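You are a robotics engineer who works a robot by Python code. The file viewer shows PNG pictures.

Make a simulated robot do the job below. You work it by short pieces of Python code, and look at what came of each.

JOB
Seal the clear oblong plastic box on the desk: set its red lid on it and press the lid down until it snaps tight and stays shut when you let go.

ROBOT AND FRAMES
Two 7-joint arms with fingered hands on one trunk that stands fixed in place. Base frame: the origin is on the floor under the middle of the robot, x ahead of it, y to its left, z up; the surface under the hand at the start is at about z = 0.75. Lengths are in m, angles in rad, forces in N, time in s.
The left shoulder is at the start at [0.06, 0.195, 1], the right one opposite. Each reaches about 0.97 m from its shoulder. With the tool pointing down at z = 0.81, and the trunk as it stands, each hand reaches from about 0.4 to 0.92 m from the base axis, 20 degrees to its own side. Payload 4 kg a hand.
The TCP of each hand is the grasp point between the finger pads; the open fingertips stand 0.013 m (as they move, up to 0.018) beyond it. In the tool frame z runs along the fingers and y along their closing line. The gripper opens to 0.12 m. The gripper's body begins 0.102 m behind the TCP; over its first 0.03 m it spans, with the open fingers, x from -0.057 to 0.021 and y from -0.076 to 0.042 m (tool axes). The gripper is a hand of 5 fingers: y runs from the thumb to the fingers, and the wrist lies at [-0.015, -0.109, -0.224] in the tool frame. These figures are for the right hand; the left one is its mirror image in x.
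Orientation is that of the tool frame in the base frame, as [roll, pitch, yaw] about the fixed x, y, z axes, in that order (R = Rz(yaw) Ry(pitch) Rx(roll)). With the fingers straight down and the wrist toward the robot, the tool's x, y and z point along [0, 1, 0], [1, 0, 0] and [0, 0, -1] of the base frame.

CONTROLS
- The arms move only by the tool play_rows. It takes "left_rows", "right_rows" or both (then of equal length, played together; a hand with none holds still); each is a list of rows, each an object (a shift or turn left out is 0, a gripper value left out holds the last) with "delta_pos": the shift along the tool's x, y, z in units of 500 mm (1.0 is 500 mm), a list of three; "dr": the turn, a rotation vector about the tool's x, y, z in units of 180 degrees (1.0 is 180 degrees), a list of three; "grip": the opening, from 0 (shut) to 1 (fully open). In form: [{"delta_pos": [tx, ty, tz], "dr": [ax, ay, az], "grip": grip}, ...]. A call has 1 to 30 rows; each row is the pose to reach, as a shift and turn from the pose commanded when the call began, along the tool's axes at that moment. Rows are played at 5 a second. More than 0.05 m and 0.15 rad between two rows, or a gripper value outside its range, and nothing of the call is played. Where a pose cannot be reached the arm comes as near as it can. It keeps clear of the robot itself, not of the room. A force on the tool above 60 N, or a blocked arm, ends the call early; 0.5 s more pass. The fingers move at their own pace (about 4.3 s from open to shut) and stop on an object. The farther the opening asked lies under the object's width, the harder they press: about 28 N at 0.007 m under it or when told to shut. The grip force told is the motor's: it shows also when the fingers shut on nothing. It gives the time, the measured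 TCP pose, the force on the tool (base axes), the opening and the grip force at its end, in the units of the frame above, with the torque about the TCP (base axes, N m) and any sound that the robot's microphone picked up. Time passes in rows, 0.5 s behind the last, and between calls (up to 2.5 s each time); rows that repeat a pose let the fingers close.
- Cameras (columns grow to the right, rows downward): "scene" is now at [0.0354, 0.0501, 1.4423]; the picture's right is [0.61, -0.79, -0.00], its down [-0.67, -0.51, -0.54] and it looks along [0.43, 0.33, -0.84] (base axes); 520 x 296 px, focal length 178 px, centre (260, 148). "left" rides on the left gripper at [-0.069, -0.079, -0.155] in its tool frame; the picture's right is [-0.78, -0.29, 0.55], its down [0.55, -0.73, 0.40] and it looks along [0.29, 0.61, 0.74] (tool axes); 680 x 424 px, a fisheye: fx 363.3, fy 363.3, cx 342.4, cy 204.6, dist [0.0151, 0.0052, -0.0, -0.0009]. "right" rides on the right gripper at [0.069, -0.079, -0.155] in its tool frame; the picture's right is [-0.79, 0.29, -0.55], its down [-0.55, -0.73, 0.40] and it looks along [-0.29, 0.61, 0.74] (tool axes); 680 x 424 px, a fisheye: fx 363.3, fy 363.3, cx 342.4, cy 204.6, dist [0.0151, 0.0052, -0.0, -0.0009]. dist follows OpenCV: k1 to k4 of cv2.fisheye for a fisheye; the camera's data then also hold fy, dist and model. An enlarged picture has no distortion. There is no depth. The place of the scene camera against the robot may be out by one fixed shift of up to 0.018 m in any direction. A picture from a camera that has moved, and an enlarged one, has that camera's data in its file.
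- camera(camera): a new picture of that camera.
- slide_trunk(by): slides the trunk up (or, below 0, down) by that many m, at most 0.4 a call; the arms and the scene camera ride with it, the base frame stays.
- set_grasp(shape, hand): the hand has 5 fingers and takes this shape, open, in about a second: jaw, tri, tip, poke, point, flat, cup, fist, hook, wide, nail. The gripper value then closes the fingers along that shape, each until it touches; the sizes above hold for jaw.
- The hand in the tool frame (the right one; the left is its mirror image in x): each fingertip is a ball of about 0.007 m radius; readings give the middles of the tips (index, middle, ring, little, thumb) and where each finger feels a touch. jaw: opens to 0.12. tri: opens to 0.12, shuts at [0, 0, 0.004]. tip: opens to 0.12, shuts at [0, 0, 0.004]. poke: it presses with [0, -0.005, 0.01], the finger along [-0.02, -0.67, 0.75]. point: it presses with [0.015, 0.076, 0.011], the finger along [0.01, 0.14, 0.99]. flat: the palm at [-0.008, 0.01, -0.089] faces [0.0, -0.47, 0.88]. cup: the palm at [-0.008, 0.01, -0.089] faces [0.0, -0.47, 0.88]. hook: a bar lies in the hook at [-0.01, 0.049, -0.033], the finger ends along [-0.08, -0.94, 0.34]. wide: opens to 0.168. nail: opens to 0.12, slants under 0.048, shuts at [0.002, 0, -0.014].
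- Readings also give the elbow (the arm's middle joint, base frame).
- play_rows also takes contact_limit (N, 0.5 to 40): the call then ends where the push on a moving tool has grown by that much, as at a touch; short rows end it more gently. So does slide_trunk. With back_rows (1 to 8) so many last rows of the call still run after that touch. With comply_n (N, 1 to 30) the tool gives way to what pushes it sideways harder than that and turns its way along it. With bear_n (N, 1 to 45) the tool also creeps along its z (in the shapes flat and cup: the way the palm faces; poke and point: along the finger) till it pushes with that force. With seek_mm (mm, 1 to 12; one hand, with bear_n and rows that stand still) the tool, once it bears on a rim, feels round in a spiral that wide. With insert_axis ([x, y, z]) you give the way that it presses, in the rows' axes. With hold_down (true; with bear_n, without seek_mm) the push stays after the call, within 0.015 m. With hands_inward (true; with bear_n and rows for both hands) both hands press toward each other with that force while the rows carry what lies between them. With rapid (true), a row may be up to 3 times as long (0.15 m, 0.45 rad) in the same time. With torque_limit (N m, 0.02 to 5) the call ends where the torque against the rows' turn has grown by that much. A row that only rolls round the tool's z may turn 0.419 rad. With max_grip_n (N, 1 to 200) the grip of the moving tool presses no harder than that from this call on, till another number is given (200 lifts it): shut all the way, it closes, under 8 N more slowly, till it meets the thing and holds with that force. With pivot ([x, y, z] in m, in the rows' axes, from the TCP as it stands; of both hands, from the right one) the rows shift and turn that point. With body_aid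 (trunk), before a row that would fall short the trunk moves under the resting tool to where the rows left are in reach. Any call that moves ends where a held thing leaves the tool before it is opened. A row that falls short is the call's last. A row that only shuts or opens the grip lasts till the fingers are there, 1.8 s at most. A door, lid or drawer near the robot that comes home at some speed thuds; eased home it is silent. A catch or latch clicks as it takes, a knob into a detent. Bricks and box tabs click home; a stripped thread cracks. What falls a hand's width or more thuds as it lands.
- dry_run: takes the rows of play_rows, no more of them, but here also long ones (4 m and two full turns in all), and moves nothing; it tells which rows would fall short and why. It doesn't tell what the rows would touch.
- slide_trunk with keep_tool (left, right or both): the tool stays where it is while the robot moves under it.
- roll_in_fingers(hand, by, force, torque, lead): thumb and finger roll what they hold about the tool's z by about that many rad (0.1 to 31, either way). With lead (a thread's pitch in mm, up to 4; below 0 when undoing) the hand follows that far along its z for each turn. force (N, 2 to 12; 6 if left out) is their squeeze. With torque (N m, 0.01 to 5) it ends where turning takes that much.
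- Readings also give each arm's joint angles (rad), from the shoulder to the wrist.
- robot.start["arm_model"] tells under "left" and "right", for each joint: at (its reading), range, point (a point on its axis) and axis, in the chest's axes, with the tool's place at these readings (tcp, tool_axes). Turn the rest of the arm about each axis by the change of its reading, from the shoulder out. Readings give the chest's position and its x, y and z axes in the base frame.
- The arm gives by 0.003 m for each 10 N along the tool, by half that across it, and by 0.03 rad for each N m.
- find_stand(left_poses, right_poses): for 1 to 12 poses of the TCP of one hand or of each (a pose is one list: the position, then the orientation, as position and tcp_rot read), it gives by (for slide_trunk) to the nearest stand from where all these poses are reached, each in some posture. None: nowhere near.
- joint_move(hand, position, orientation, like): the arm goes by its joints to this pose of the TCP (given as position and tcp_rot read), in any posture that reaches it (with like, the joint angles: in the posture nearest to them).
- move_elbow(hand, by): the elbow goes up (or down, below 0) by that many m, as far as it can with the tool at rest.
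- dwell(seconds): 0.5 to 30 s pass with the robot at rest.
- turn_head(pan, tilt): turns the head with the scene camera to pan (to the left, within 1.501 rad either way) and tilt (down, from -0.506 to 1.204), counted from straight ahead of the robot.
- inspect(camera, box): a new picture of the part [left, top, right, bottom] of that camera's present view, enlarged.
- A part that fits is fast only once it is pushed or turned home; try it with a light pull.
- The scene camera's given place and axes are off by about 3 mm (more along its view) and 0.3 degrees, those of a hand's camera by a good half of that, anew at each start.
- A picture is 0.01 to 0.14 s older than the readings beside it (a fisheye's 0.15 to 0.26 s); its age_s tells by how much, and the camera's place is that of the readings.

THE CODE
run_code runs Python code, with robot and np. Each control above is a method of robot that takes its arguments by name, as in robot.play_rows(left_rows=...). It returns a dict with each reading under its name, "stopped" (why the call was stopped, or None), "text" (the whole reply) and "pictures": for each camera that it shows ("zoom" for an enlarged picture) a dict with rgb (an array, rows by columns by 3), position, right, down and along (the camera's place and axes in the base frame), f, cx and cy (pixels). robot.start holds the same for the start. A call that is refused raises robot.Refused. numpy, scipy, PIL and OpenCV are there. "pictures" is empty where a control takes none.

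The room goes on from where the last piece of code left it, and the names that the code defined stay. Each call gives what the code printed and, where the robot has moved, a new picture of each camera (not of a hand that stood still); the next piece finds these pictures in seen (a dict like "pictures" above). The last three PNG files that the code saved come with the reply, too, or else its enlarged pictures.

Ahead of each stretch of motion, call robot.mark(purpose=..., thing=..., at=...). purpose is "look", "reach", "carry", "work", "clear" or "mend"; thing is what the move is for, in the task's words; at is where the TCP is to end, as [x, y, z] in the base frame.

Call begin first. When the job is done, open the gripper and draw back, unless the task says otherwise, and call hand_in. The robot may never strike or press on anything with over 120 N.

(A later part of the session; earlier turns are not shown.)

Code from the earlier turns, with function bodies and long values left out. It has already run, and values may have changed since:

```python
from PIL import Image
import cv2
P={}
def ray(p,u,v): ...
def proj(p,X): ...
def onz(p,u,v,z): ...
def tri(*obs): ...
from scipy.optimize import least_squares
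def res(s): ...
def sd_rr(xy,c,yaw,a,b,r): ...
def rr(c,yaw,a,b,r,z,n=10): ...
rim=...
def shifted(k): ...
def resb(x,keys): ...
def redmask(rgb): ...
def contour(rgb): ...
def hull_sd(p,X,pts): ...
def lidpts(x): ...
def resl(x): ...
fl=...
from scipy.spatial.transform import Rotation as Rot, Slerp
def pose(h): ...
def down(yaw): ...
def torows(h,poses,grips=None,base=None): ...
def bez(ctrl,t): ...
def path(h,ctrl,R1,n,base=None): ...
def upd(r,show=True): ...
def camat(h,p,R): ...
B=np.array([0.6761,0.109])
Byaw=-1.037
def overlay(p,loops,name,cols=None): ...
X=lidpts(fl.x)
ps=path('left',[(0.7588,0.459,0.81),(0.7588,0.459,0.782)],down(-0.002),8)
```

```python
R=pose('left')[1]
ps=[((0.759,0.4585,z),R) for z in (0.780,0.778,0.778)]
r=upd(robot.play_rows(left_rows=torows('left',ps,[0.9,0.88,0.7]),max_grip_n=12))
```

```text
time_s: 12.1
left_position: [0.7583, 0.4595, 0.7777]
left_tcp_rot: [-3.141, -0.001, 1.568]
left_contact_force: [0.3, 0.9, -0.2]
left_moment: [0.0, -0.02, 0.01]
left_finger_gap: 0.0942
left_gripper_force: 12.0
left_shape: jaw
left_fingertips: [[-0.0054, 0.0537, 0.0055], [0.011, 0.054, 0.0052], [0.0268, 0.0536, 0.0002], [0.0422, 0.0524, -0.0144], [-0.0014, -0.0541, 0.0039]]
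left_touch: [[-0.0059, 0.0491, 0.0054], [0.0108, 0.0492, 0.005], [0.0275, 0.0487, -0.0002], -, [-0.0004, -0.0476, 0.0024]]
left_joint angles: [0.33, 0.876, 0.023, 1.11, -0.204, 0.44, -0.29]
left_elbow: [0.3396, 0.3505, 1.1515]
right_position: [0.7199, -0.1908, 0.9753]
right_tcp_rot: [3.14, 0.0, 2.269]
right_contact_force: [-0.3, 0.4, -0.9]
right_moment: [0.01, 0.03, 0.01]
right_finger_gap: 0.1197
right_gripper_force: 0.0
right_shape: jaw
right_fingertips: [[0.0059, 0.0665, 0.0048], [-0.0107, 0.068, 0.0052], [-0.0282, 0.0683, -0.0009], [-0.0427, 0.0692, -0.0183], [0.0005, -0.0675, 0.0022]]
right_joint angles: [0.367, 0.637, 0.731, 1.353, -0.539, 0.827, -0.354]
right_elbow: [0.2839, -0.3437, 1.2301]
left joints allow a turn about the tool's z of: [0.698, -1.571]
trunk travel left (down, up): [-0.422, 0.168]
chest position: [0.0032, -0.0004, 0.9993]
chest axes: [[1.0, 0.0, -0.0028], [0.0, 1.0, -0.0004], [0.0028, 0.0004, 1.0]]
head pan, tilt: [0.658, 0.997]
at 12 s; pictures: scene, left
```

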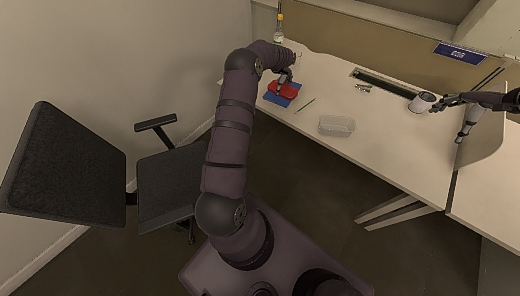

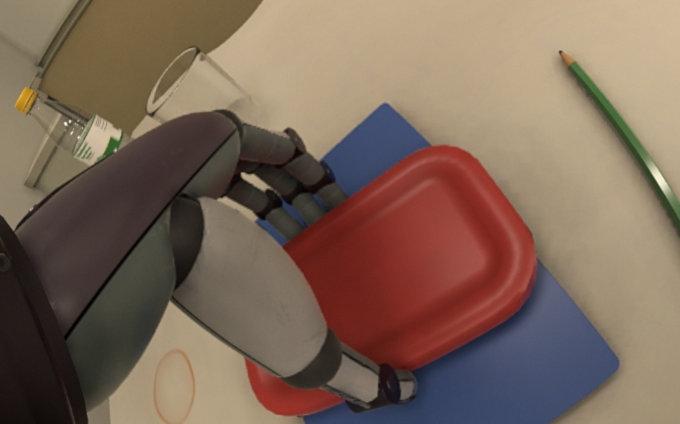

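```python
P['l_hold0']=robot.inspect(camera='left',box=[235,114,545,424])['pictures']['zoom'];pose_hold0=pose('left')
dyaw=(Byaw+np.pi)-1.5685-0.002
robot.mark(purpose='carry',thing='red lid',at=[0.676,0.109,0.815])
p0,R0=pose('left')
n=22;ts=np.arange(1,n+1)/n;ts=ts*ts*(3-2*ts)
ctrl=[p0,p0+[0,0,0.07],p0+[0,0,0.15],(0.70,0.2,0.90),(0.676,0.109,0.90),(0.676,0.109,0.862)]
sl=Slerp([0,1],Rot.concatenate([R0,down(dyaw)]))
def sm(t,a,b):
    t=np.clip((t-a)/(b-a),0,1);return t*t*(3-2*t)
ps=[(bez(ctrl,t),sl(sm(t,0.15,0.95))) for t in ts]
r=upd(robot.play_rows(left_rows=torows('left',ps)))
P['l_hold1']=robot.inspect(camera='left',box=[235,114,545,424])['pictures']['zoom'];pose_hold1=pose('left')
P['r_hold1']=robot.inspect(camera='right',box=[38,5,208,175])['pictures']['zoom']
P['s_hold1']=robot.inspect(camera='scene',box=[305,98,370,143])['pictures']['zoom']
```

```text
time_s: 17.7
left_position: [0.6782, 0.1075, 0.8617]
left_tcp_rot: [3.139, -0.001, 2.107]
left_contact_force: [0.6, -0.8, 0.2]
left_moment: [0.04, 0.01, 0.0]
left_finger_gap: 0.0934
left_gripper_force: 12.0
left_shape: jaw
left_fingertips: [[-0.0054, 0.0537, 0.0055], [0.011, 0.054, 0.0052], [0.0268, 0.0536, 0.0002], [0.0422, 0.0524, -0.0144], [0.0004, -0.0534, 0.0044]]
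left_touch: [[-0.0063, 0.0496, 0.0054], [0.0112, 0.0496, 0.0048], [0.0266, 0.0496, 0.0002], -, [0.0003, -0.0487, 0.0012]]
left_joint angles: [-1.019, 1.019, -0.955, 1.689, -0.162, 0.426, 1.066]
left_elbow: [0.2516, 0.0166, 1.2398]
right_position: [0.7201, -0.1914, 0.9755]
right_tcp_rot: [3.139, -0.002, 2.269]
right_contact_force: [0.4, 0.4, 0.9]
right_moment: [0.01, -0.01, 0.01]
right_finger_gap: 0.1197
right_gripper_force: 0.1
right_shape: jaw
right_fingertips: [[0.0059, 0.0665, 0.0048], [-0.0107, 0.068, 0.0052], [-0.0282, 0.0683, -0.0009], [-0.0427, 0.0692, -0.0183], [0.0005, -0.0675, 0.0022]]
right_joint angles: [0.365, 0.637, 0.731, 1.351, -0.539, 0.829, -0.353]
right_elbow: [0.2839, -0.3437, 1.2301]
left joints allow a turn about the tool's z of: [2.967, -1.745]
trunk travel left (down, up): [-0.422, 0.168]
chest position: [0.0032, -0.0018, 0.9997]
chest axes: [[1.0, 0.0, -0.0025], [0.0, 1.0, 0.0009], [0.0025, -0.0009, 1.0]]
head pan, tilt: [0.658, 0.997]
at 18 s; pictures: scene, left, 037_zoom.png, 038_zoom.png, 039_zoom.png
```

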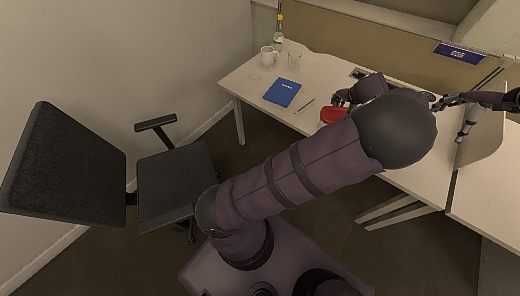

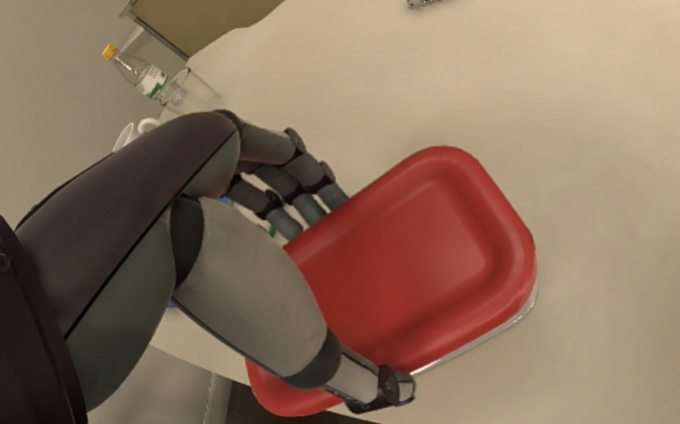

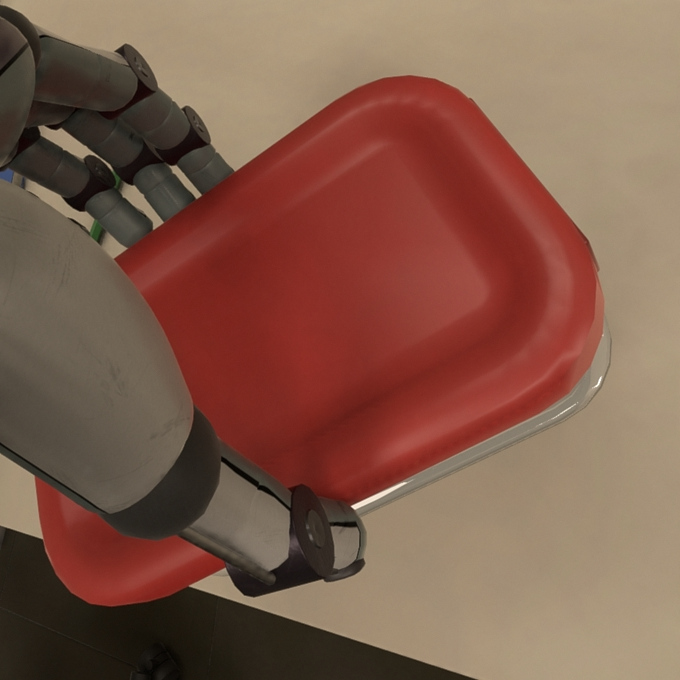

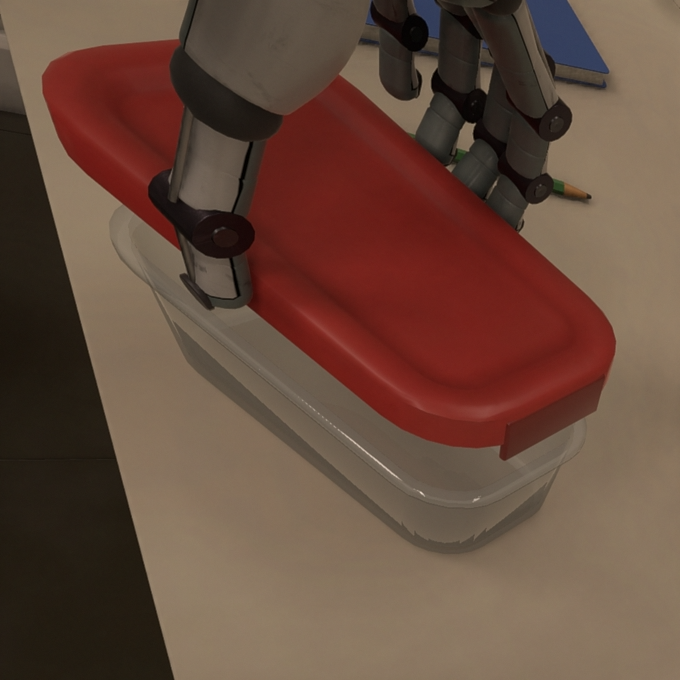

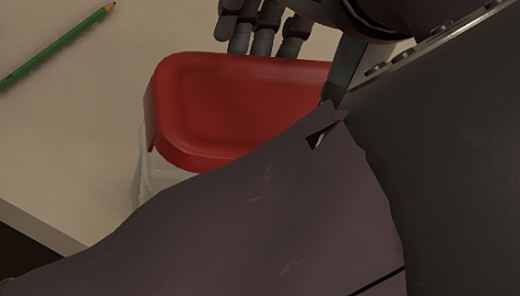

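```python
def contours_all(rgb):
    cs,_=cv2.findContours(redmask(rgb),cv2.RETR_EXTERNAL,cv2.CHAIN_APPROX_NONE)
    return np.concatenate([c[:,0,:] for c in cs if cv2.contourArea(c)>800]).astype(float)
def lidlocal(sh):
    a,b,r,h,e=sh
    return np.r_[rr([0,0],0,a,b,r,0),rr([0,0],0,a,b,r,h-e),rr([0,0],0,a-0.003,b-0.003,r-0.003,h)]
def tabs(sh):
    a=sh[0]
    return [np.array([[s*(a+dx),y,z] for dx in(-0.001,0.001) for y in(-0.025,0.025) for z in(-0.0075,0.015)]) for s in(1,-1)]
def T(q,X): return Rot.from_euler('xyz',q[3:6]).apply(X)+q[:3]
qA=np.array([0.759,0.459,0.764,0,0,1.5685]);qB=np.array([0.6785,0.108,0.848,0,0,2.107]);sh=np.array([0.0855,0.048,0.03,0.018,0.002])
views={'l_lid':0,'s_lid2':0,'r_pen':0,'l_lid2':0,'l_hold1':1,'r_hold1':1,'s_hold1':1}
CA={k:contours_all(P[k]['rgb'])[::3] for k in views}
x=np.r_[qA,qB,sh]
for thr in (4,2,1.2):
    sel={}
    for k,g in views.items():
        q=x[6*g:6*g+6];p=shifted(k);d=(q[:3]-p['position'])@p['along']/p['f']*1000
        c=CA[k];m=np.abs(hull_sd(p,T(q,lidlocal(x[12:])),c))*d<thr
        for tb in tabs(x[12:]): m&=hull_sd(p,T(q,tb),c)*d>0.7
        m&=(c.min(1)>3)
        sel[k]=(c[m],d)
    def rs(x):
        r=[]
        for k,g in views.items():
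            c,d=sel[k];w=0.4 if k[0]=='s' else 1
            r+=list((hull_sd(shifted(k),T(x[6*g:6*g+6],lidlocal(x[12:])),c)+0.5)*d*w)
        return np.r_[r,x[3]*300,x[4]*300,(x[16]-0.002)*1000]
    f=least_squares(rs,x,loss='soft_l1',f_scale=0.3,x_scale=0.01);x=f.x;print(x,np.median(np.abs(f.fun)))
qB=x[6:12];sh=x[12:]
# box
rim['r_box2']=[(290,183),(220,194),(150,208),(125,223),(117,245),(128,275),(155,299),(300,421),(380,489),(435,532),(480,546),(525,545),(570,521),(620,493),(635,463),(625,433),(560,374),(480,301),(400,229),(345,196)]
rim['l_hold1']=[(380,507),(450,473),(520,441),(560,422),(586,406),(603,380),(611,355),(609,328)]
rim['r_hold1']=[(110,228),(120,257),(146,281),(270,386),(350,452),(405,494),(445,507),(485,505),(525,484),(573,457),(586,432)]
def boxpts(y): return np.r_[rr(y[:2],y[2],y[3],y[4],y[5],y[6]),rr(y[:2],y[2],y[3],y[4],y[5],y[6]-y[7])]
def resb2(y,keys):
    r=[]
    for k in keys:
        p=shifted(k);d=(np.r_[y[:2],y[6]]-p['position'])@p['along']/p['f']*1000
        r+=list(hull_sd(p,boxpts(y),np.array(rim[k],float))*d)
    return np.r_[r,(y[7]-0.003)*300]
fb=least_squares(resb2,[0.676,0.109,2.105,0.0815,0.045,0.026,0.812,0.003],args=(list(rim),),x_scale=0.01,loss='soft_l1',f_scale=0.5);print(fb.x,fb.fun.std());print(fb.fun.round(1))
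for k in('l_hold1','r_hold1','s_hold1'):
    X=T(qB,lidlocal(sh));Y=boxpts(fb.x)
    overlay(shifted(k),[X[:40],X[40:80],Y[:40],Y[40:]],k+'.png',[(0,255,0)]*2+[(0,120,255)]*2)
```

```text
[ 0.7596  0.46    0.7638  0.0013  0.0104  1.5614  0.6771  0.1095  0.8473
 -0.0222 -0.0029  2.1217  0.0853  0.0482  0.0301  0.0183  0.002 ] 0.32499454442842013
[ 0.7594  0.4599  0.763   0.0161  0.011   1.5614  0.6768  0.11    0.8464
 -0.0551  0.0063  2.121   0.0851  0.048   0.0302  0.02    0.002 ] 0.2679433868125291
[ 0.7594  0.4598  0.7623  0.0313  0.0071  1.5638  0.6769  0.1106  0.8449
 -0.0598  0.0041  2.1213  0.0847  0.0481  0.0295  0.021   0.002 ] 0.21850528437553599
[0.6762 0.1082 2.1017 0.081  0.0445 0.0253 0.8115 0.0047] 1.1948120131212763
[ 1.5  1.5  1.5  1.9  1.1 -0.5 -0.5 -0.8 -1.4 -1.4 -1.3 -1.  -0.6 -0.9
 -0.3  0.2  0.7  1.4  1.5  2.1  1.6  0.7  0.6  0.2  0.3 -0.2 -0.1 -0.1
 -0.9 -0.7 -1.4 -1.7 -2.4 -0.7 -0.3 -0.1 -0.   0.5  1.   0.8  0.3  0.4
 -0.1 -0.6 -1.1 -1.4 -0.4 -0.8  0.5 -1.6 -3.2 -1.3  0.2 -0.4 -0.3 -0.9
 -1.  -1.1 -1.   0.5  1.2  0.7  1.3  1.8  1.5  0.4  0.5  0.1  0.5  0.1
 -0.1 -0.6 -0.2 -0.  -1.1 -1.2 -1.7 -1.6 -1.7 -0.9 -0.5  1.   1.9  2.1
  2.6  2.   2.8  2.8  2.   1.1  0.3 -0.4 -0.1 -1.   0.5]
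at 18 s; pictures: l_hold1.png, r_hold1.png, s_hold1.png
```

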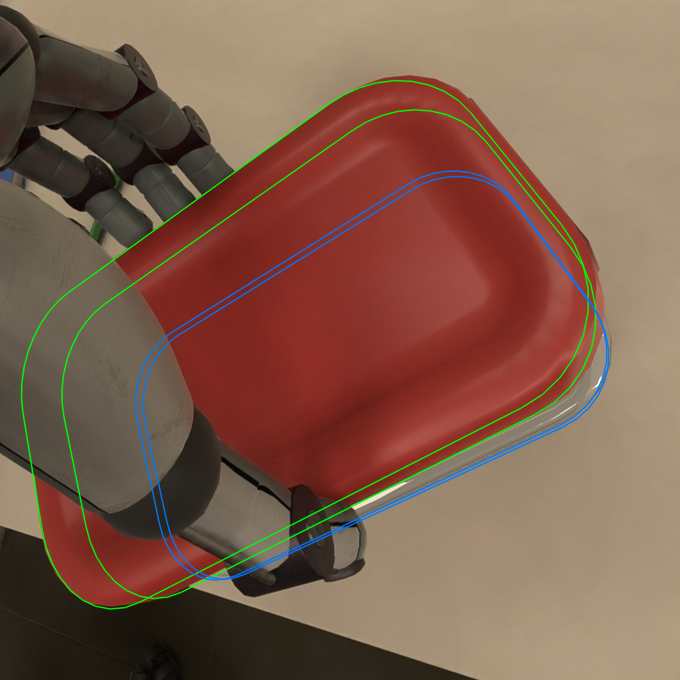

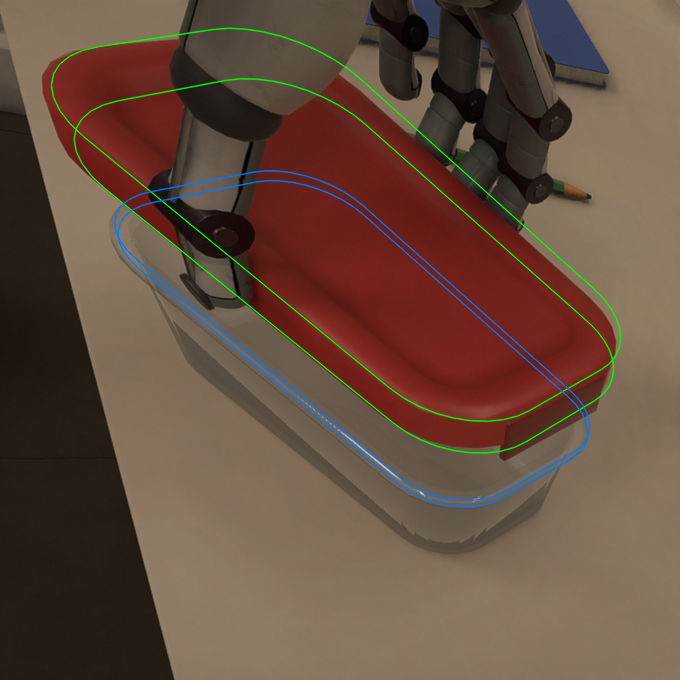

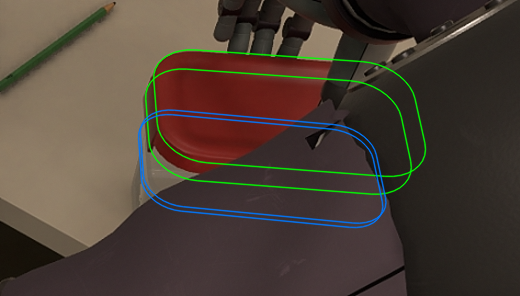

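```python
snap={'s_lid':'s0','s_box':'s0','s_lid2':'s0','l_lid':'l0','l_box':'l0','l_pen':'l0','l_tab':'l0','r_box':'r0','r_pen':'r0','l_lid2':'l1','l_full2':'l1','r_box2':'r1','l_hold0':'l2','l_hold1':'l3','r_hold1':'r3','s_hold1':'s3'}
views={'l_lid':0,'s_lid2':0,'r_pen':0,'l_lid2':0,'l_hold0':2,'l_hold1':1,'r_hold1':1,'s_hold1':1}
def redmask(rgb):
    a=cv2.GaussianBlur(rgb,(0,0),0.8).astype(float);m=((a[...,0]>1.7*a[...,1])&(a[...,0]>1.6*a[...,2])&(a[...,0]>42)).astype(np.uint8)
    return cv2.morphologyEx(m,cv2.MORPH_CLOSE,np.ones((5,5),np.uint8))
CA={k:contours_all(P[k]['rgb'])[::8] for k in views}
LM=[[('s_lid',362,117),('l_lid',292,97),('r_pen',316,243),('l_full2',419.5,146),('r_box2',660,73)],
[('s_lid',228,70),('l_lid',53,316)],[('s_lid',273,249),('l_lid',593,372),('l_full2',606,365)],
[('s_lid',441,198),('l_pen',171,158),('r_pen',469,441),('l_full2',569,107),('r_box2',640,210),('r_hold1',590,197),('s_hold1',115,3)],
[('s_lid',317,289),('l_pen',433,597),('r_box2',224,78)]]
def build():
    sn=sorted(set(snap.values()));return sn
sn=build()
def unpack(x):
    d={};i=0
    for name,n in layout: d[name]=x[i:i+n];i+=n
    return d
init={'m_l':np.zeros(6),'m_r':np.zeros(6),'m_s':np.zeros(6),**{s:np.zeros(6) for s in sn},
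'q0':np.array([0.759,0.4595,0.764,0,0,1.5685]),'q1':np.array([0.6785,0.108,0.848,0,0,2.107]),'q2':np.array([0.759,0.4595,0.764,0,0,1.5685]),
'sh':np.array([0.0855,0.048,0.03,0.018,0.002]),'box':np.array([0.676,0.109,2.105,0.0815,0.045,0.026,0.812,0.003])}
def cam(d,k):
    p=shifted(k);e=d['m_'+k[0]]+d[snap[k]];A=np.stack([p['right'],p['down'],p['along']],1)
    p['position']=p['position']+A@e[:3];A=A@Rot.from_rotvec(e[3:]).as_matrix()
    p['right'],p['down'],p['along']=A.T;return p
def solve(init,thrs=(3.5,1.8,1.0)):
    global layout
    layout=[(k,len(v)) for k,v in init.items()];x=np.concatenate(list(init.values()))
    for thr in thrs:
        d=unpack(x);sel={}
        for k,g in views.items():
            q=d[f'q{g}'];p=cam(d,k);s=(q[:3]-p['position'])@p['along']/p['f']*1000
            c=CA[k];m=np.abs(hull_sd(p,T(q,lidlocal(d['sh'])),c))*s<thr
            for tb in tabs(d['sh']): m&=hull_sd(p,T(q,tb),c)*s>min(thr,1.5)
            m&=(c.min(1)>3);sel[k]=(c[m],s)
        def rs(x):
            d=unpack(x);cs={k:cam(d,k) for k in snap};r=[];L=lidlocal(d['sh']);Y=boxpts(d['box'])
            for k,g in views.items():
                c,s=sel[k];r.append((hull_sd(cs[k],T(d[f'q{g}'],L),c)+0.5)*s/(1.5 if k[0]=='s' else 0.7))
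            for k in rim:
                p=cs[k];s=(np.r_[d['box'][:2],0.812]-p['position'])@p['along']/p['f']*1000
                r.append(hull_sd(p,Y,np.array(rim[k],float))*s/(0.8 if k[0]=='s' else 0.35))
            for lm in LM:
                obs=[(cs[k],u,v) for k,u,v in lm];X,_=tri(*obs)
                for p,u,v in obs:
                    o,dd=ray(p,u,v);r.append(np.cross(X-o,dd)/0.0006)
            for m in 'lr': r.append(d['m_'+m]/np.r_[[0.002]*3,[0.003]*3])
            r.append(d['m_s']/np.r_[[0.008]*3,[0.005]*3])
            for s in set(snap.values()): r.append(d[s]/np.r_[[0.001]*3,[0.002]*3])
            r.append(d['q0'][3:5]/0.004);r.append(d['q2'][3:5]/0.005);r.append([(d['q0'][2]-d['q2'][2])/0.0003,(d['sh'][4]-0.002)/0.001,(d['box'][7]-0.003)/0.002])
            return np.concatenate(r)
        f=least_squares(rs,x,loss='soft_l1',f_scale=1.5,x_scale=0.003,max_nfev=15);x=f.x
    d=unpack(x)
    for k,v in d.items(): print(k,v)
    print('rms',f.fun.std());return d
D=solve(init)
for k in('l_hold1','r_hold1','s_hold1'):
    X=T(D['q1'],lidlocal(D['sh']));Y=boxpts(D['box'])
    overlay(cam(D,k),[X[:40],X[40:80],Y[:40],Y[40:]],k+'.png',[(0,255,0)]*2+[(0,120,255)]*2)
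```

```text
m_l [-0.0003  0.0006  0.0007  0.0003  0.0014 -0.    ]
m_r [ 0.0024  0.      0.0014  0.0006 -0.0022  0.0004]
m_s [-0.0023  0.0027 -0.0036  0.0005  0.0024 -0.0033]
l0 [-0.0004  0.      0.      0.0004 -0.0002 -0.0019]
l1 [ 0.0003 -0.0002  0.0003 -0.0002 -0.      0.0002]
l2 [-0.0001 -0.0001 -0.0002 -0.0001 -0.0001  0.0001]
l3 [0.0002 0.0004 0.0001 0.     0.0009 0.0014]
r0 [-0.      0.0012  0.0004 -0.0005 -0.0007  0.0008]
r1 [-0.0003 -0.0006  0.0003  0.     -0.0007 -0.0007]
r3 [ 0.0009 -0.0004 -0.0004  0.0008  0.0005  0.0001]
s0 [-0.     -0.0002 -0.     -0.0003  0.0005 -0.0009]
s3 [-0.      0.0002 -0.      0.0003 -0.0002  0.0004]
q0 [ 0.76    0.4598  0.7638 -0.0011  0.0003  1.5697]
q1 [ 0.6768  0.1092  0.8491 -0.0001  0.0066  2.114 ]
q2 [ 0.7597  0.4594  0.7638 -0.0009  0.0006  1.5798]
sh [0.0846 0.0487 0.0295 0.017  0.002 ]
box [0.6773 0.1074 2.1032 0.0809 0.0448 0.0254 0.8116 0.004 ]
rms 0.4065713690507175
at 18 s; pictures: l_hold1.png, r_hold1.png, s_hold1.png
```

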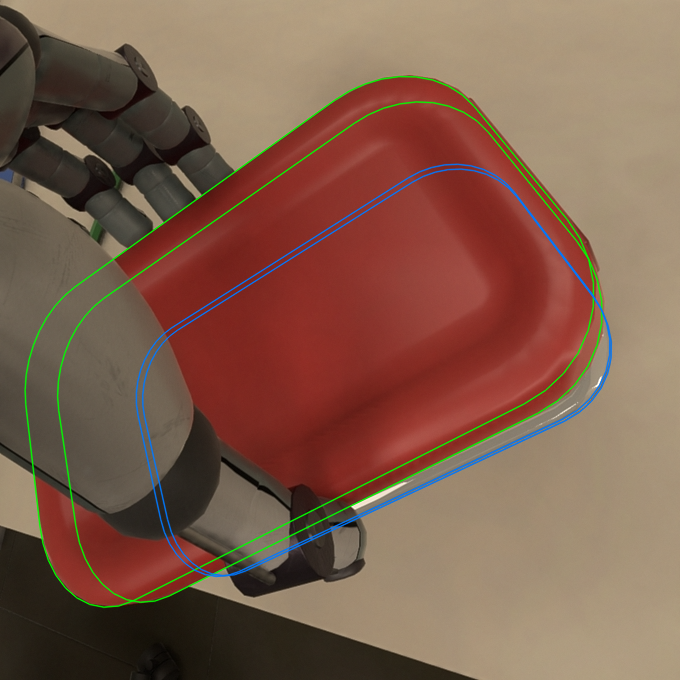

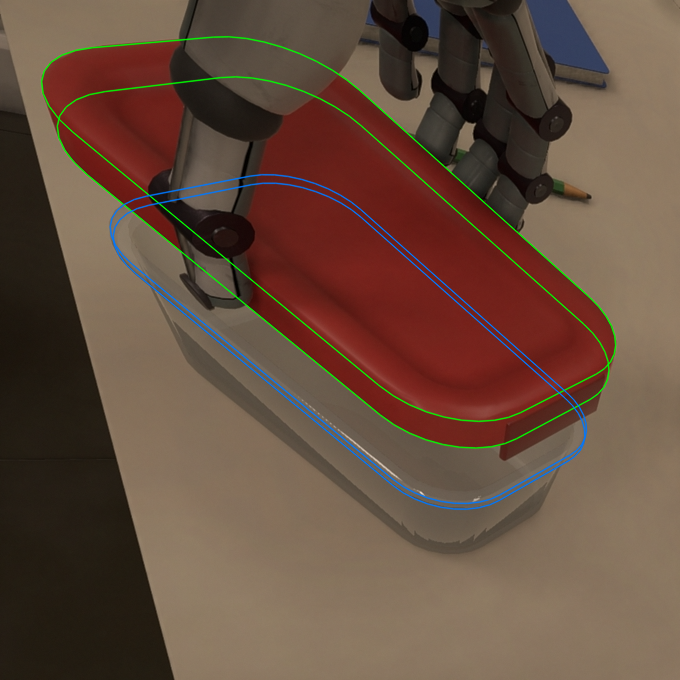

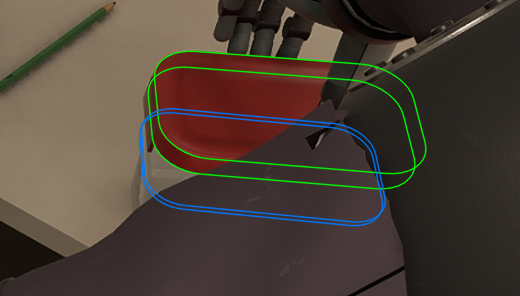

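```python
robot.mark(purpose='carry',thing='red lid',at=[0.678,0.106,0.813])
p0,R0=pose('left');R1=Rot.from_euler('z',-0.011)*R0
off=np.array([0.0005,-0.0018,0])
zs=[0.005,0.010,0.015,0.020,0.025,0.029,0.032,0.035,0.037,0.039,0.041,0.043,0.045,0.0465,0.048,0.0495,0.051,0.0525,0.054]
ps=[(p0+off*min(1,(i+1)/2)-[0,0,z],R1) for i,z in enumerate(zs)]
r=upd(robot.play_rows(left_rows=torows('left',ps),contact_limit=4))
P['l_hold2']=robot.inspect(camera='left',box=[235,114,545,424])['pictures']['zoom']
P['r_hold2']=robot.inspect(camera='right',box=[38,5,208,175])['pictures']['zoom']
P['s_hold2']=robot.inspect(camera='scene',box=[305,98,370,143])['pictures']['zoom']
```

```text
time_s: 21.5
left_position: [0.6766, 0.1082, 0.817]
left_tcp_rot: [3.14, -0.002, 2.098]
left_contact_force: [0.5, 0.9, 1.2]
left_moment: [0.01, -0.01, -0.02]
left_finger_gap: 0.0935
left_gripper_force: 12.0
left_shape: jaw
left_fingertips: [[-0.0069, 0.0534, 0.0043], [0.011, 0.054, 0.0052], [0.0268, 0.0536, 0.0002], [0.0422, 0.0524, -0.0144], [0.0004, -0.0534, 0.0044]]
left_touch: [[-0.0061, 0.0492, 0.0038], [0.0109, 0.0487, 0.0048], [0.0273, 0.0499, -0.0001], -, [0.0001, -0.0488, 0.0024]]
left_joint angles: [-0.99, 1.103, -0.934, 1.707, -0.138, 0.337, 1.087]
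left_elbow: [0.264, 0.0032, 1.2181]
right_position: [0.7201, -0.1915, 0.9754]
right_tcp_rot: [3.139, -0.002, 2.269]
right_contact_force: [-0.8, 0.4, 0.7]
right_moment: [0.0, 0.0, -0.01]
right_finger_gap: 0.1197
right_gripper_force: 0.1
right_shape: jaw
right_fingertips: [[0.0059, 0.0665, 0.0048], [-0.0107, 0.068, 0.0052], [-0.0282, 0.0683, -0.0009], [-0.0427, 0.0692, -0.0183], [0.0005, -0.0675, 0.0022]]
right_joint angles: [0.365, 0.637, 0.731, 1.351, -0.539, 0.829, -0.353]
right_elbow: [0.2868, -0.3423, 1.2281]
left joints allow a turn about the tool's z of: [2.967, -1.92]
trunk travel left (down, up): [-0.422, 0.168]
chest position: [0.0031, -0.0018, 0.9996]
chest axes: [[1.0, 0.0, -0.0024], [0.0, 1.0, 0.0009], [0.0024, -0.0009, 1.0]]
head pan, tilt: [0.658, 0.997]
stopped in row 16 (left hand): the force on the tool changed by as much as was asked; the commanded pose now lies on the row's line, as far along as the tool got
at 21 s; pictures: scene, left, 042_zoom.png, 043_zoom.png, 044_zoom.png
```

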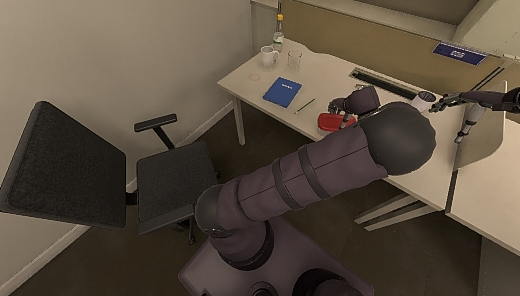

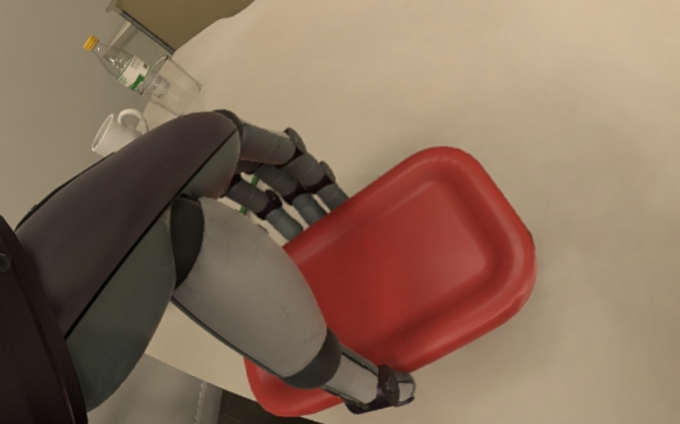

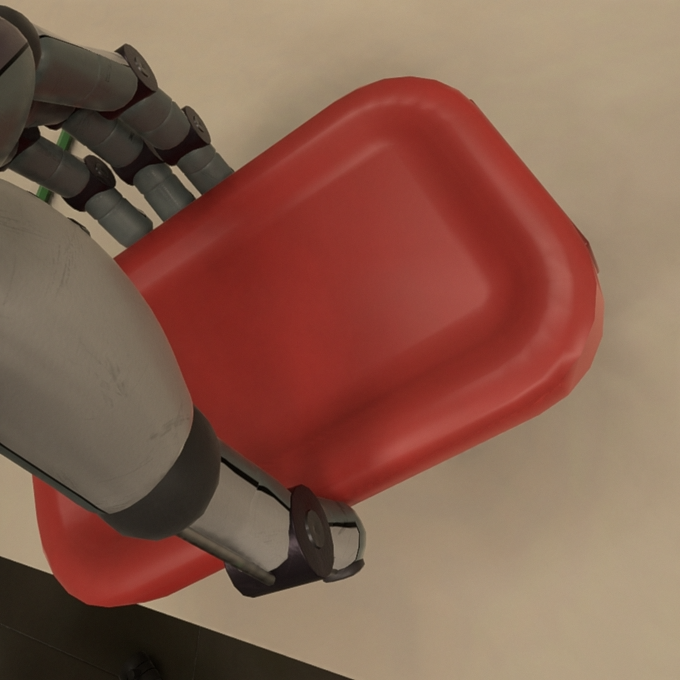

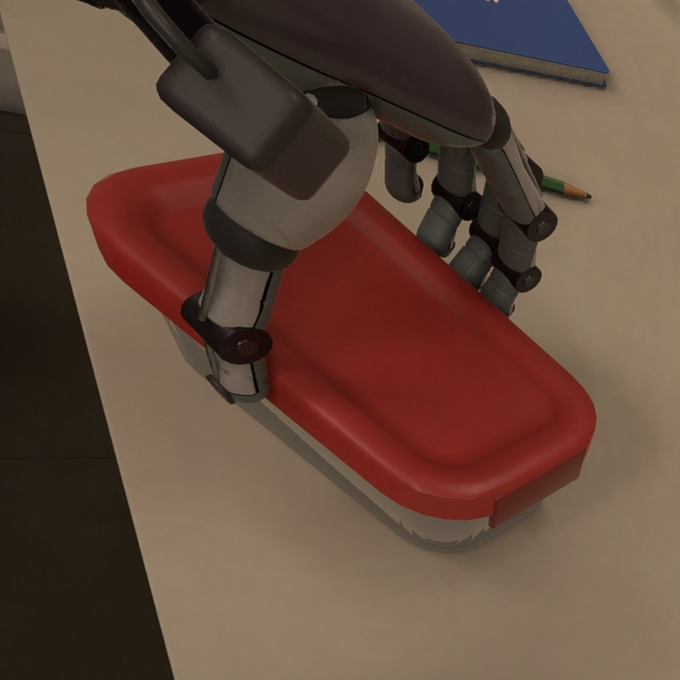

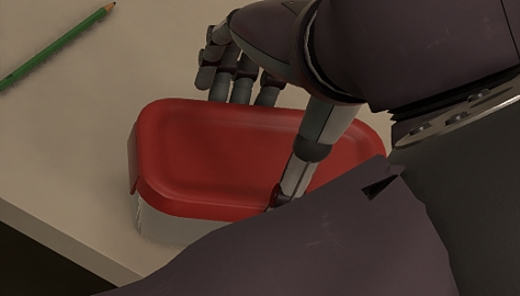

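```python
def camk(k,ref):
    snap2=snap.get(k);snap[k]=ref;p=cam(D,k)
    if snap2 is None: del snap[k]
    return p
def fitlid(keys,q0):
    cs={k:camk(k,{'l':'l3','r':'r3','s':'s3'}[k[0]]) for k in keys};cc={k:contours_all(P[k]['rgb'])[::5] for k in keys};q=np.array(q0,float);L=lidlocal(D['sh'])
    for thr in(4,2,1.2):
        sel={}
        for k in keys:
            p=cs[k];s=(q[:3]-p['position'])@p['along']/p['f']*1000;c=cc[k];m=np.abs(hull_sd(p,T(q,L),c))*s<thr
            for tb in tabs(D['sh']): m&=hull_sd(p,T(q,tb),c)*s>1.5
            sel[k]=(c[m&(c.min(1)>3)],s)
        f=least_squares(lambda q:np.concatenate([(hull_sd(cs[k],T(q,L),sel[k][0])+0.5)*sel[k][1] for k in keys]),q,loss='soft_l1',f_scale=0.8,x_scale=0.003);q=f.x
    return q,f.fun.std()
q_set,e=fitlid(['l_hold2','r_hold2','s_hold2'],[0.677,0.1075,0.804,0,0,2.103]);print(q_set,e)
def brief(r):
    print({k:r.get(k) for k in('time_s','left_position','left_tcp_rot','left_contact_force','left_moment','left_finger_gap','left_gripper_force','left_fingertips','left_touch','stopped')})
    print([l for l in r['text'].split('\n') if not l.startswith(('left_','right_','chest','trunk','head','time_s','left joints'))])
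robot.mark(purpose='work',thing='red lid',at=[0.677,0.108,0.812])
p0,R0=pose('left')
zs=[0.0005,0.001,0.002,0.003,0.004,0.005,0.006,0.007,0.008]
r=upd(robot.play_rows(left_rows=torows('left',[(p0-[0,0,z],R0) for z in zs],0.68),max_grip_n=25,contact_limit=30),False);brief(r)
P['l_hold3']=robot.inspect(camera='left',box=[235,114,545,424])['pictures']['zoom']
P['r_hold3']=robot.inspect(camera='right',box=[38,5,208,175])['pictures']['zoom']
P['s_hold3']=robot.inspect(camera='scene',box=[305,98,370,143])['pictures']['zoom']
print(fitlid(['l_hold3','r_hold3','s_hold3'],q_set))
```

```text
[ 0.6771  0.1077  0.8039 -0.0009  0.0042  2.1015] 0.4063488121616685
{'time_s': 23.5, 'left_position': [0.6782, 0.1072, 0.8141], 'left_tcp_rot': [3.138, -0.002, 2.096], 'left_contact_force': [-2.8, 1.1, 13.1], 'left_moment': [0.09, -0.06, 0.04], 'left_finger_gap': 0.0924, 'left_gripper_force': 25.1, 'left_fingertips': [[-0.0044, 0.0529, 0.0052], [0.0102, 0.0524, 0.0044], [0.027, 0.0531, -0.0002], [0.0421, 0.051, -0.0145], [-0.0004, -0.0536, 0.0037]], 'left_touch': [[-0.0051, 0.0489, 0.005], [0.0111, 0.0488, 0.0039], [0.0285, 0.049, 0.0001], None, [0.0001, -0.049, 0.0013]], 'stopped': None}
['heard: snap']
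(array([0.6778, 0.1072, 0.8028, 0.0066, 0.012 , 2.1037]), np.float64(0.44255918958480206))
at 24 s; pictures: scene, 047_zoom.png, 048_zoom.png, 049_zoom.png
```

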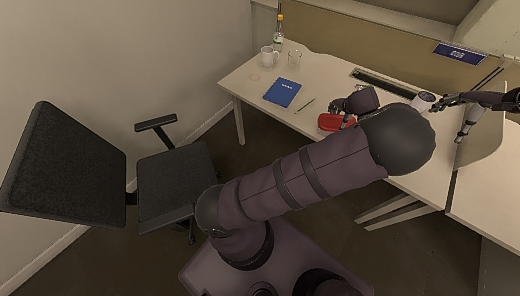

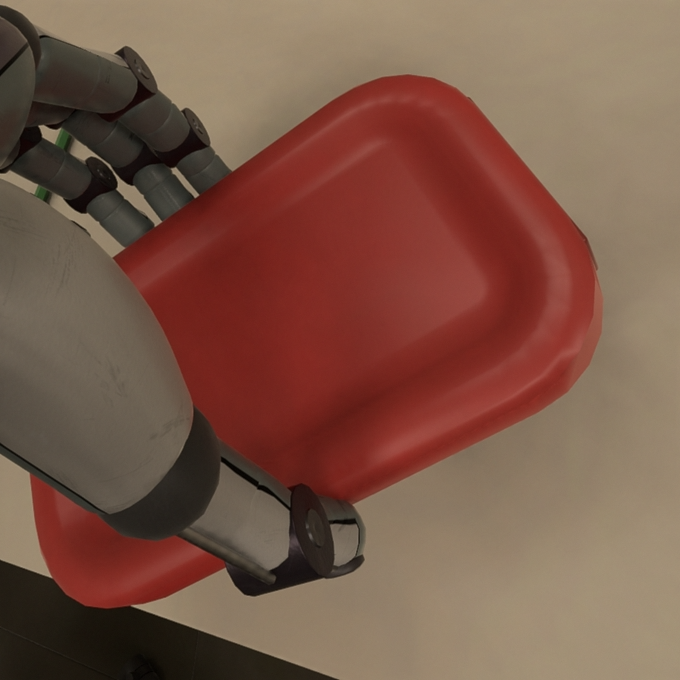

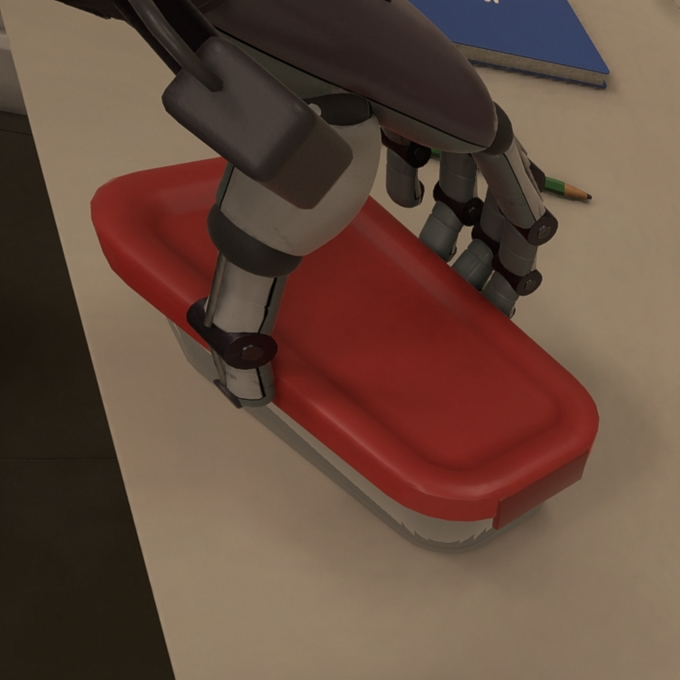

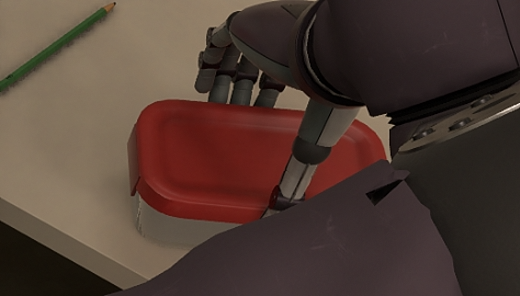

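```python
robot.mark(purpose='work',thing='red lid',at=[0.677,0.108,0.812])
p0,R0=pose('left')
zs=[0.001,0.002,0.003,0.004,0.005,0.006]
r=upd(robot.play_rows(left_rows=torows('left',[(p0-[0.0008*min(1,z/0.003),0,z],R0) for z in zs]),contact_limit=18),False);brief(r)
P['l_hold4']=robot.inspect(camera='left',box=[235,114,545,424])['pictures']['zoom']
P['r_hold4']=robot.inspect(camera='right',box=[38,5,208,175])['pictures']['zoom']
P['s_hold4']=robot.inspect(camera='scene',box=[305,98,370,143])['pictures']['zoom']
print(fitlid(['l_hold4','r_hold4','s_hold4'],q_set))
for i in '234': print(fitlid(['r_hold'+i,'s_hold'+i],q_set))
```

```text
{'time_s': 24.9, 'left_position': [0.6798, 0.1065, 0.8131], 'left_tcp_rot': [3.133, 0.0, 2.096], 'left_contact_force': [-2.3, 1.5, 20.8], 'left_moment': [0.09, -0.04, 0.02], 'left_finger_gap': 0.0922, 'left_gripper_force': 25.0, 'left_fingertips': [[-0.0044, 0.0529, 0.0052], [0.0102, 0.0524, 0.0044], [0.0278, 0.0533, 0.0], [0.0421, 0.051, -0.0145], [-0.0004, -0.0536, 0.0037]], 'left_touch': [[-0.0046, 0.0485, 0.0058], [0.0111, 0.0487, 0.0036], [0.0264, 0.0487, 0.0], None, [0.0003, -0.0487, 0.0011]], 'stopped': None}
[]
(array([0.6775, 0.1072, 0.8027, 0.0101, 0.0087, 2.1012]), np.float64(0.4456821220262675))
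(array([ 0.6768,  0.1082,  0.8038, -0.001 ,  0.    ,  2.1037]), np.float64(0.23201193326911984))
(array([ 0.6777,  0.1088,  0.802 , -0.0036, -0.0025,  2.1147]), np.float64(0.32908690656512635))
(array([ 0.678 ,  0.1084,  0.8017, -0.0001,  0.0013,  2.1094]), np.float64(0.25905342491341654))
at 25 s; pictures: scene, 052_zoom.png, 053_zoom.png, 054_zoom.png
```

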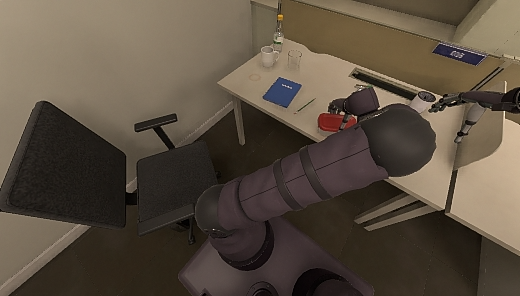

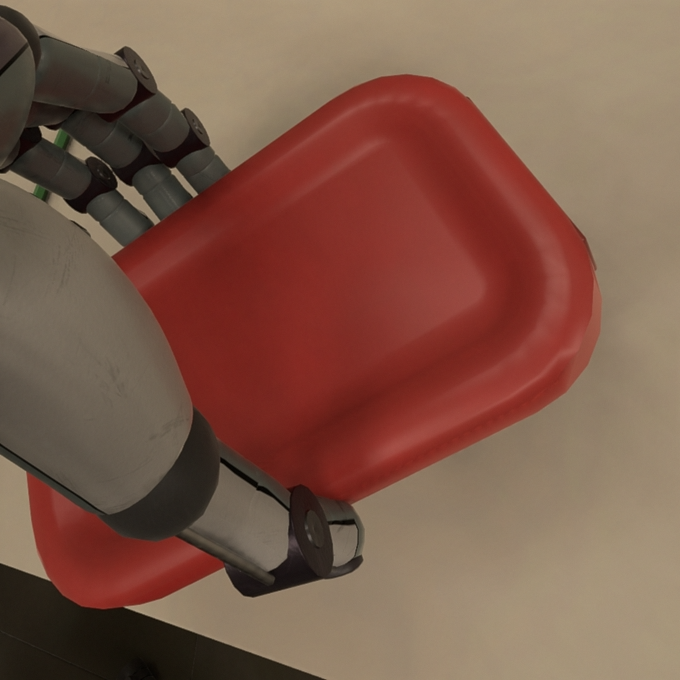

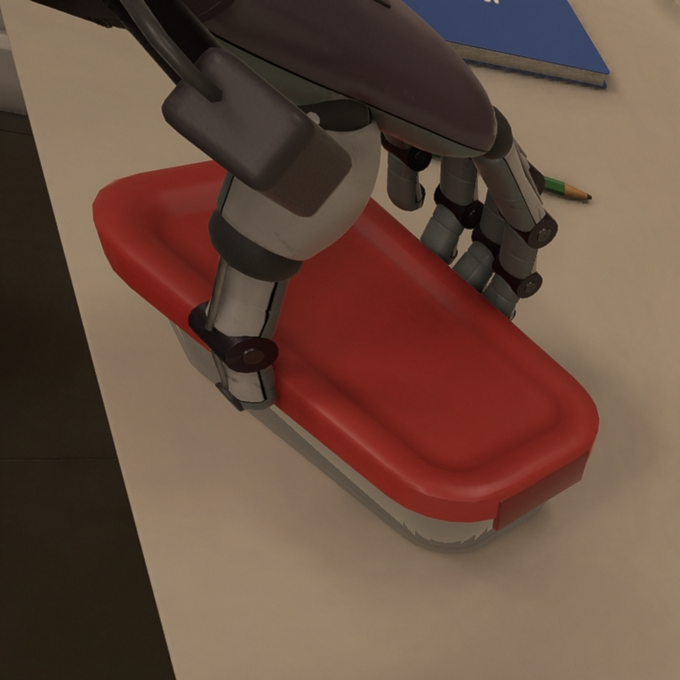

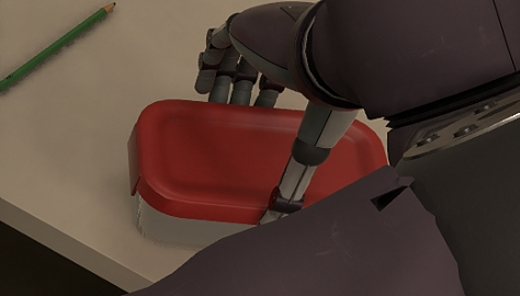

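```python
P['r_base0']=robot.inspect(camera='right',box=[95,85,185,155])['pictures']['zoom']
P['s_base0']=robot.inspect(camera='scene',box=[314,114,358,140])['pictures']['zoom']
robot.mark(purpose='work',thing='red lid (light pull to check the seal)',at=[0.677,0.108,0.821])
p0,R0=pose('left')
zs=[0.003,0.007,0.011,0.014,0.0165,0.018,0.018,0.018]
r=upd(robot.play_rows(left_rows=torows('left',[(p0+[0.0008*min(1,z/0.011),0,z],R0) for z in zs])),False);brief(r)
P['r_hold5']=robot.inspect(camera='right',box=[38,5,208,175])['pictures']['zoom']
P['s_hold5']=robot.inspect(camera='scene',box=[305,98,370,143])['pictures']['zoom']
P['r_base1']=robot.inspect(camera='right',box=[95,85,185,155])['pictures']['zoom']
P['s_base1']=robot.inspect(camera='scene',box=[314,114,358,140])['pictures']['zoom']
print(fitlid(['r_hold5','s_hold5'],q_set+[0,0,0.004,0,0,0]))
def br(a): return np.clip(a.astype(float)*1.6,0,255).astype(np.uint8)
Image.fromarray(br(np.hstack([P['r_hold4']['rgb'],P['r_hold5']['rgb']]))).save('a.png')
Image.fromarray(br(np.hstack([P['r_base0']['rgb'],P['r_base1']['rgb']]))).save('b.png')
Image.fromarray(br(np.hstack([P['s_base0']['rgb'],P['s_base1']['rgb']]))).save('c.png')
```

```text
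{'time_s': 26.7, 'left_position': [0.6786, 0.1058, 0.8198], 'left_tcp_rot': [3.139, 0.0, 2.098], 'left_contact_force': [0.7, -0.3, -0.6], 'left_moment': [0.01, 0.02, 0.01], 'left_finger_gap': 0.093, 'left_gripper_force': 25.1, 'left_fingertips': [[-0.0044, 0.0529, 0.0052], [0.0109, 0.0535, 0.005], [0.0278, 0.0533, 0.0], [0.0421, 0.051, -0.0145], [-0.0008, -0.0529, 0.0045]], 'left_touch': [[-0.006, 0.0481, 0.005], [0.0105, 0.0495, 0.0047], [0.0268, 0.0495, -0.0001], None, [-0.0013, -0.0481, 0.0027]], 'stopped': None}
[]
(array([0.6766, 0.1068, 0.8085, 0.0079, 0.0012, 2.1103]), np.float64(0.3187417462695834))
at 27 s; pictures: scene, left, a.png, b.png, c.png
```

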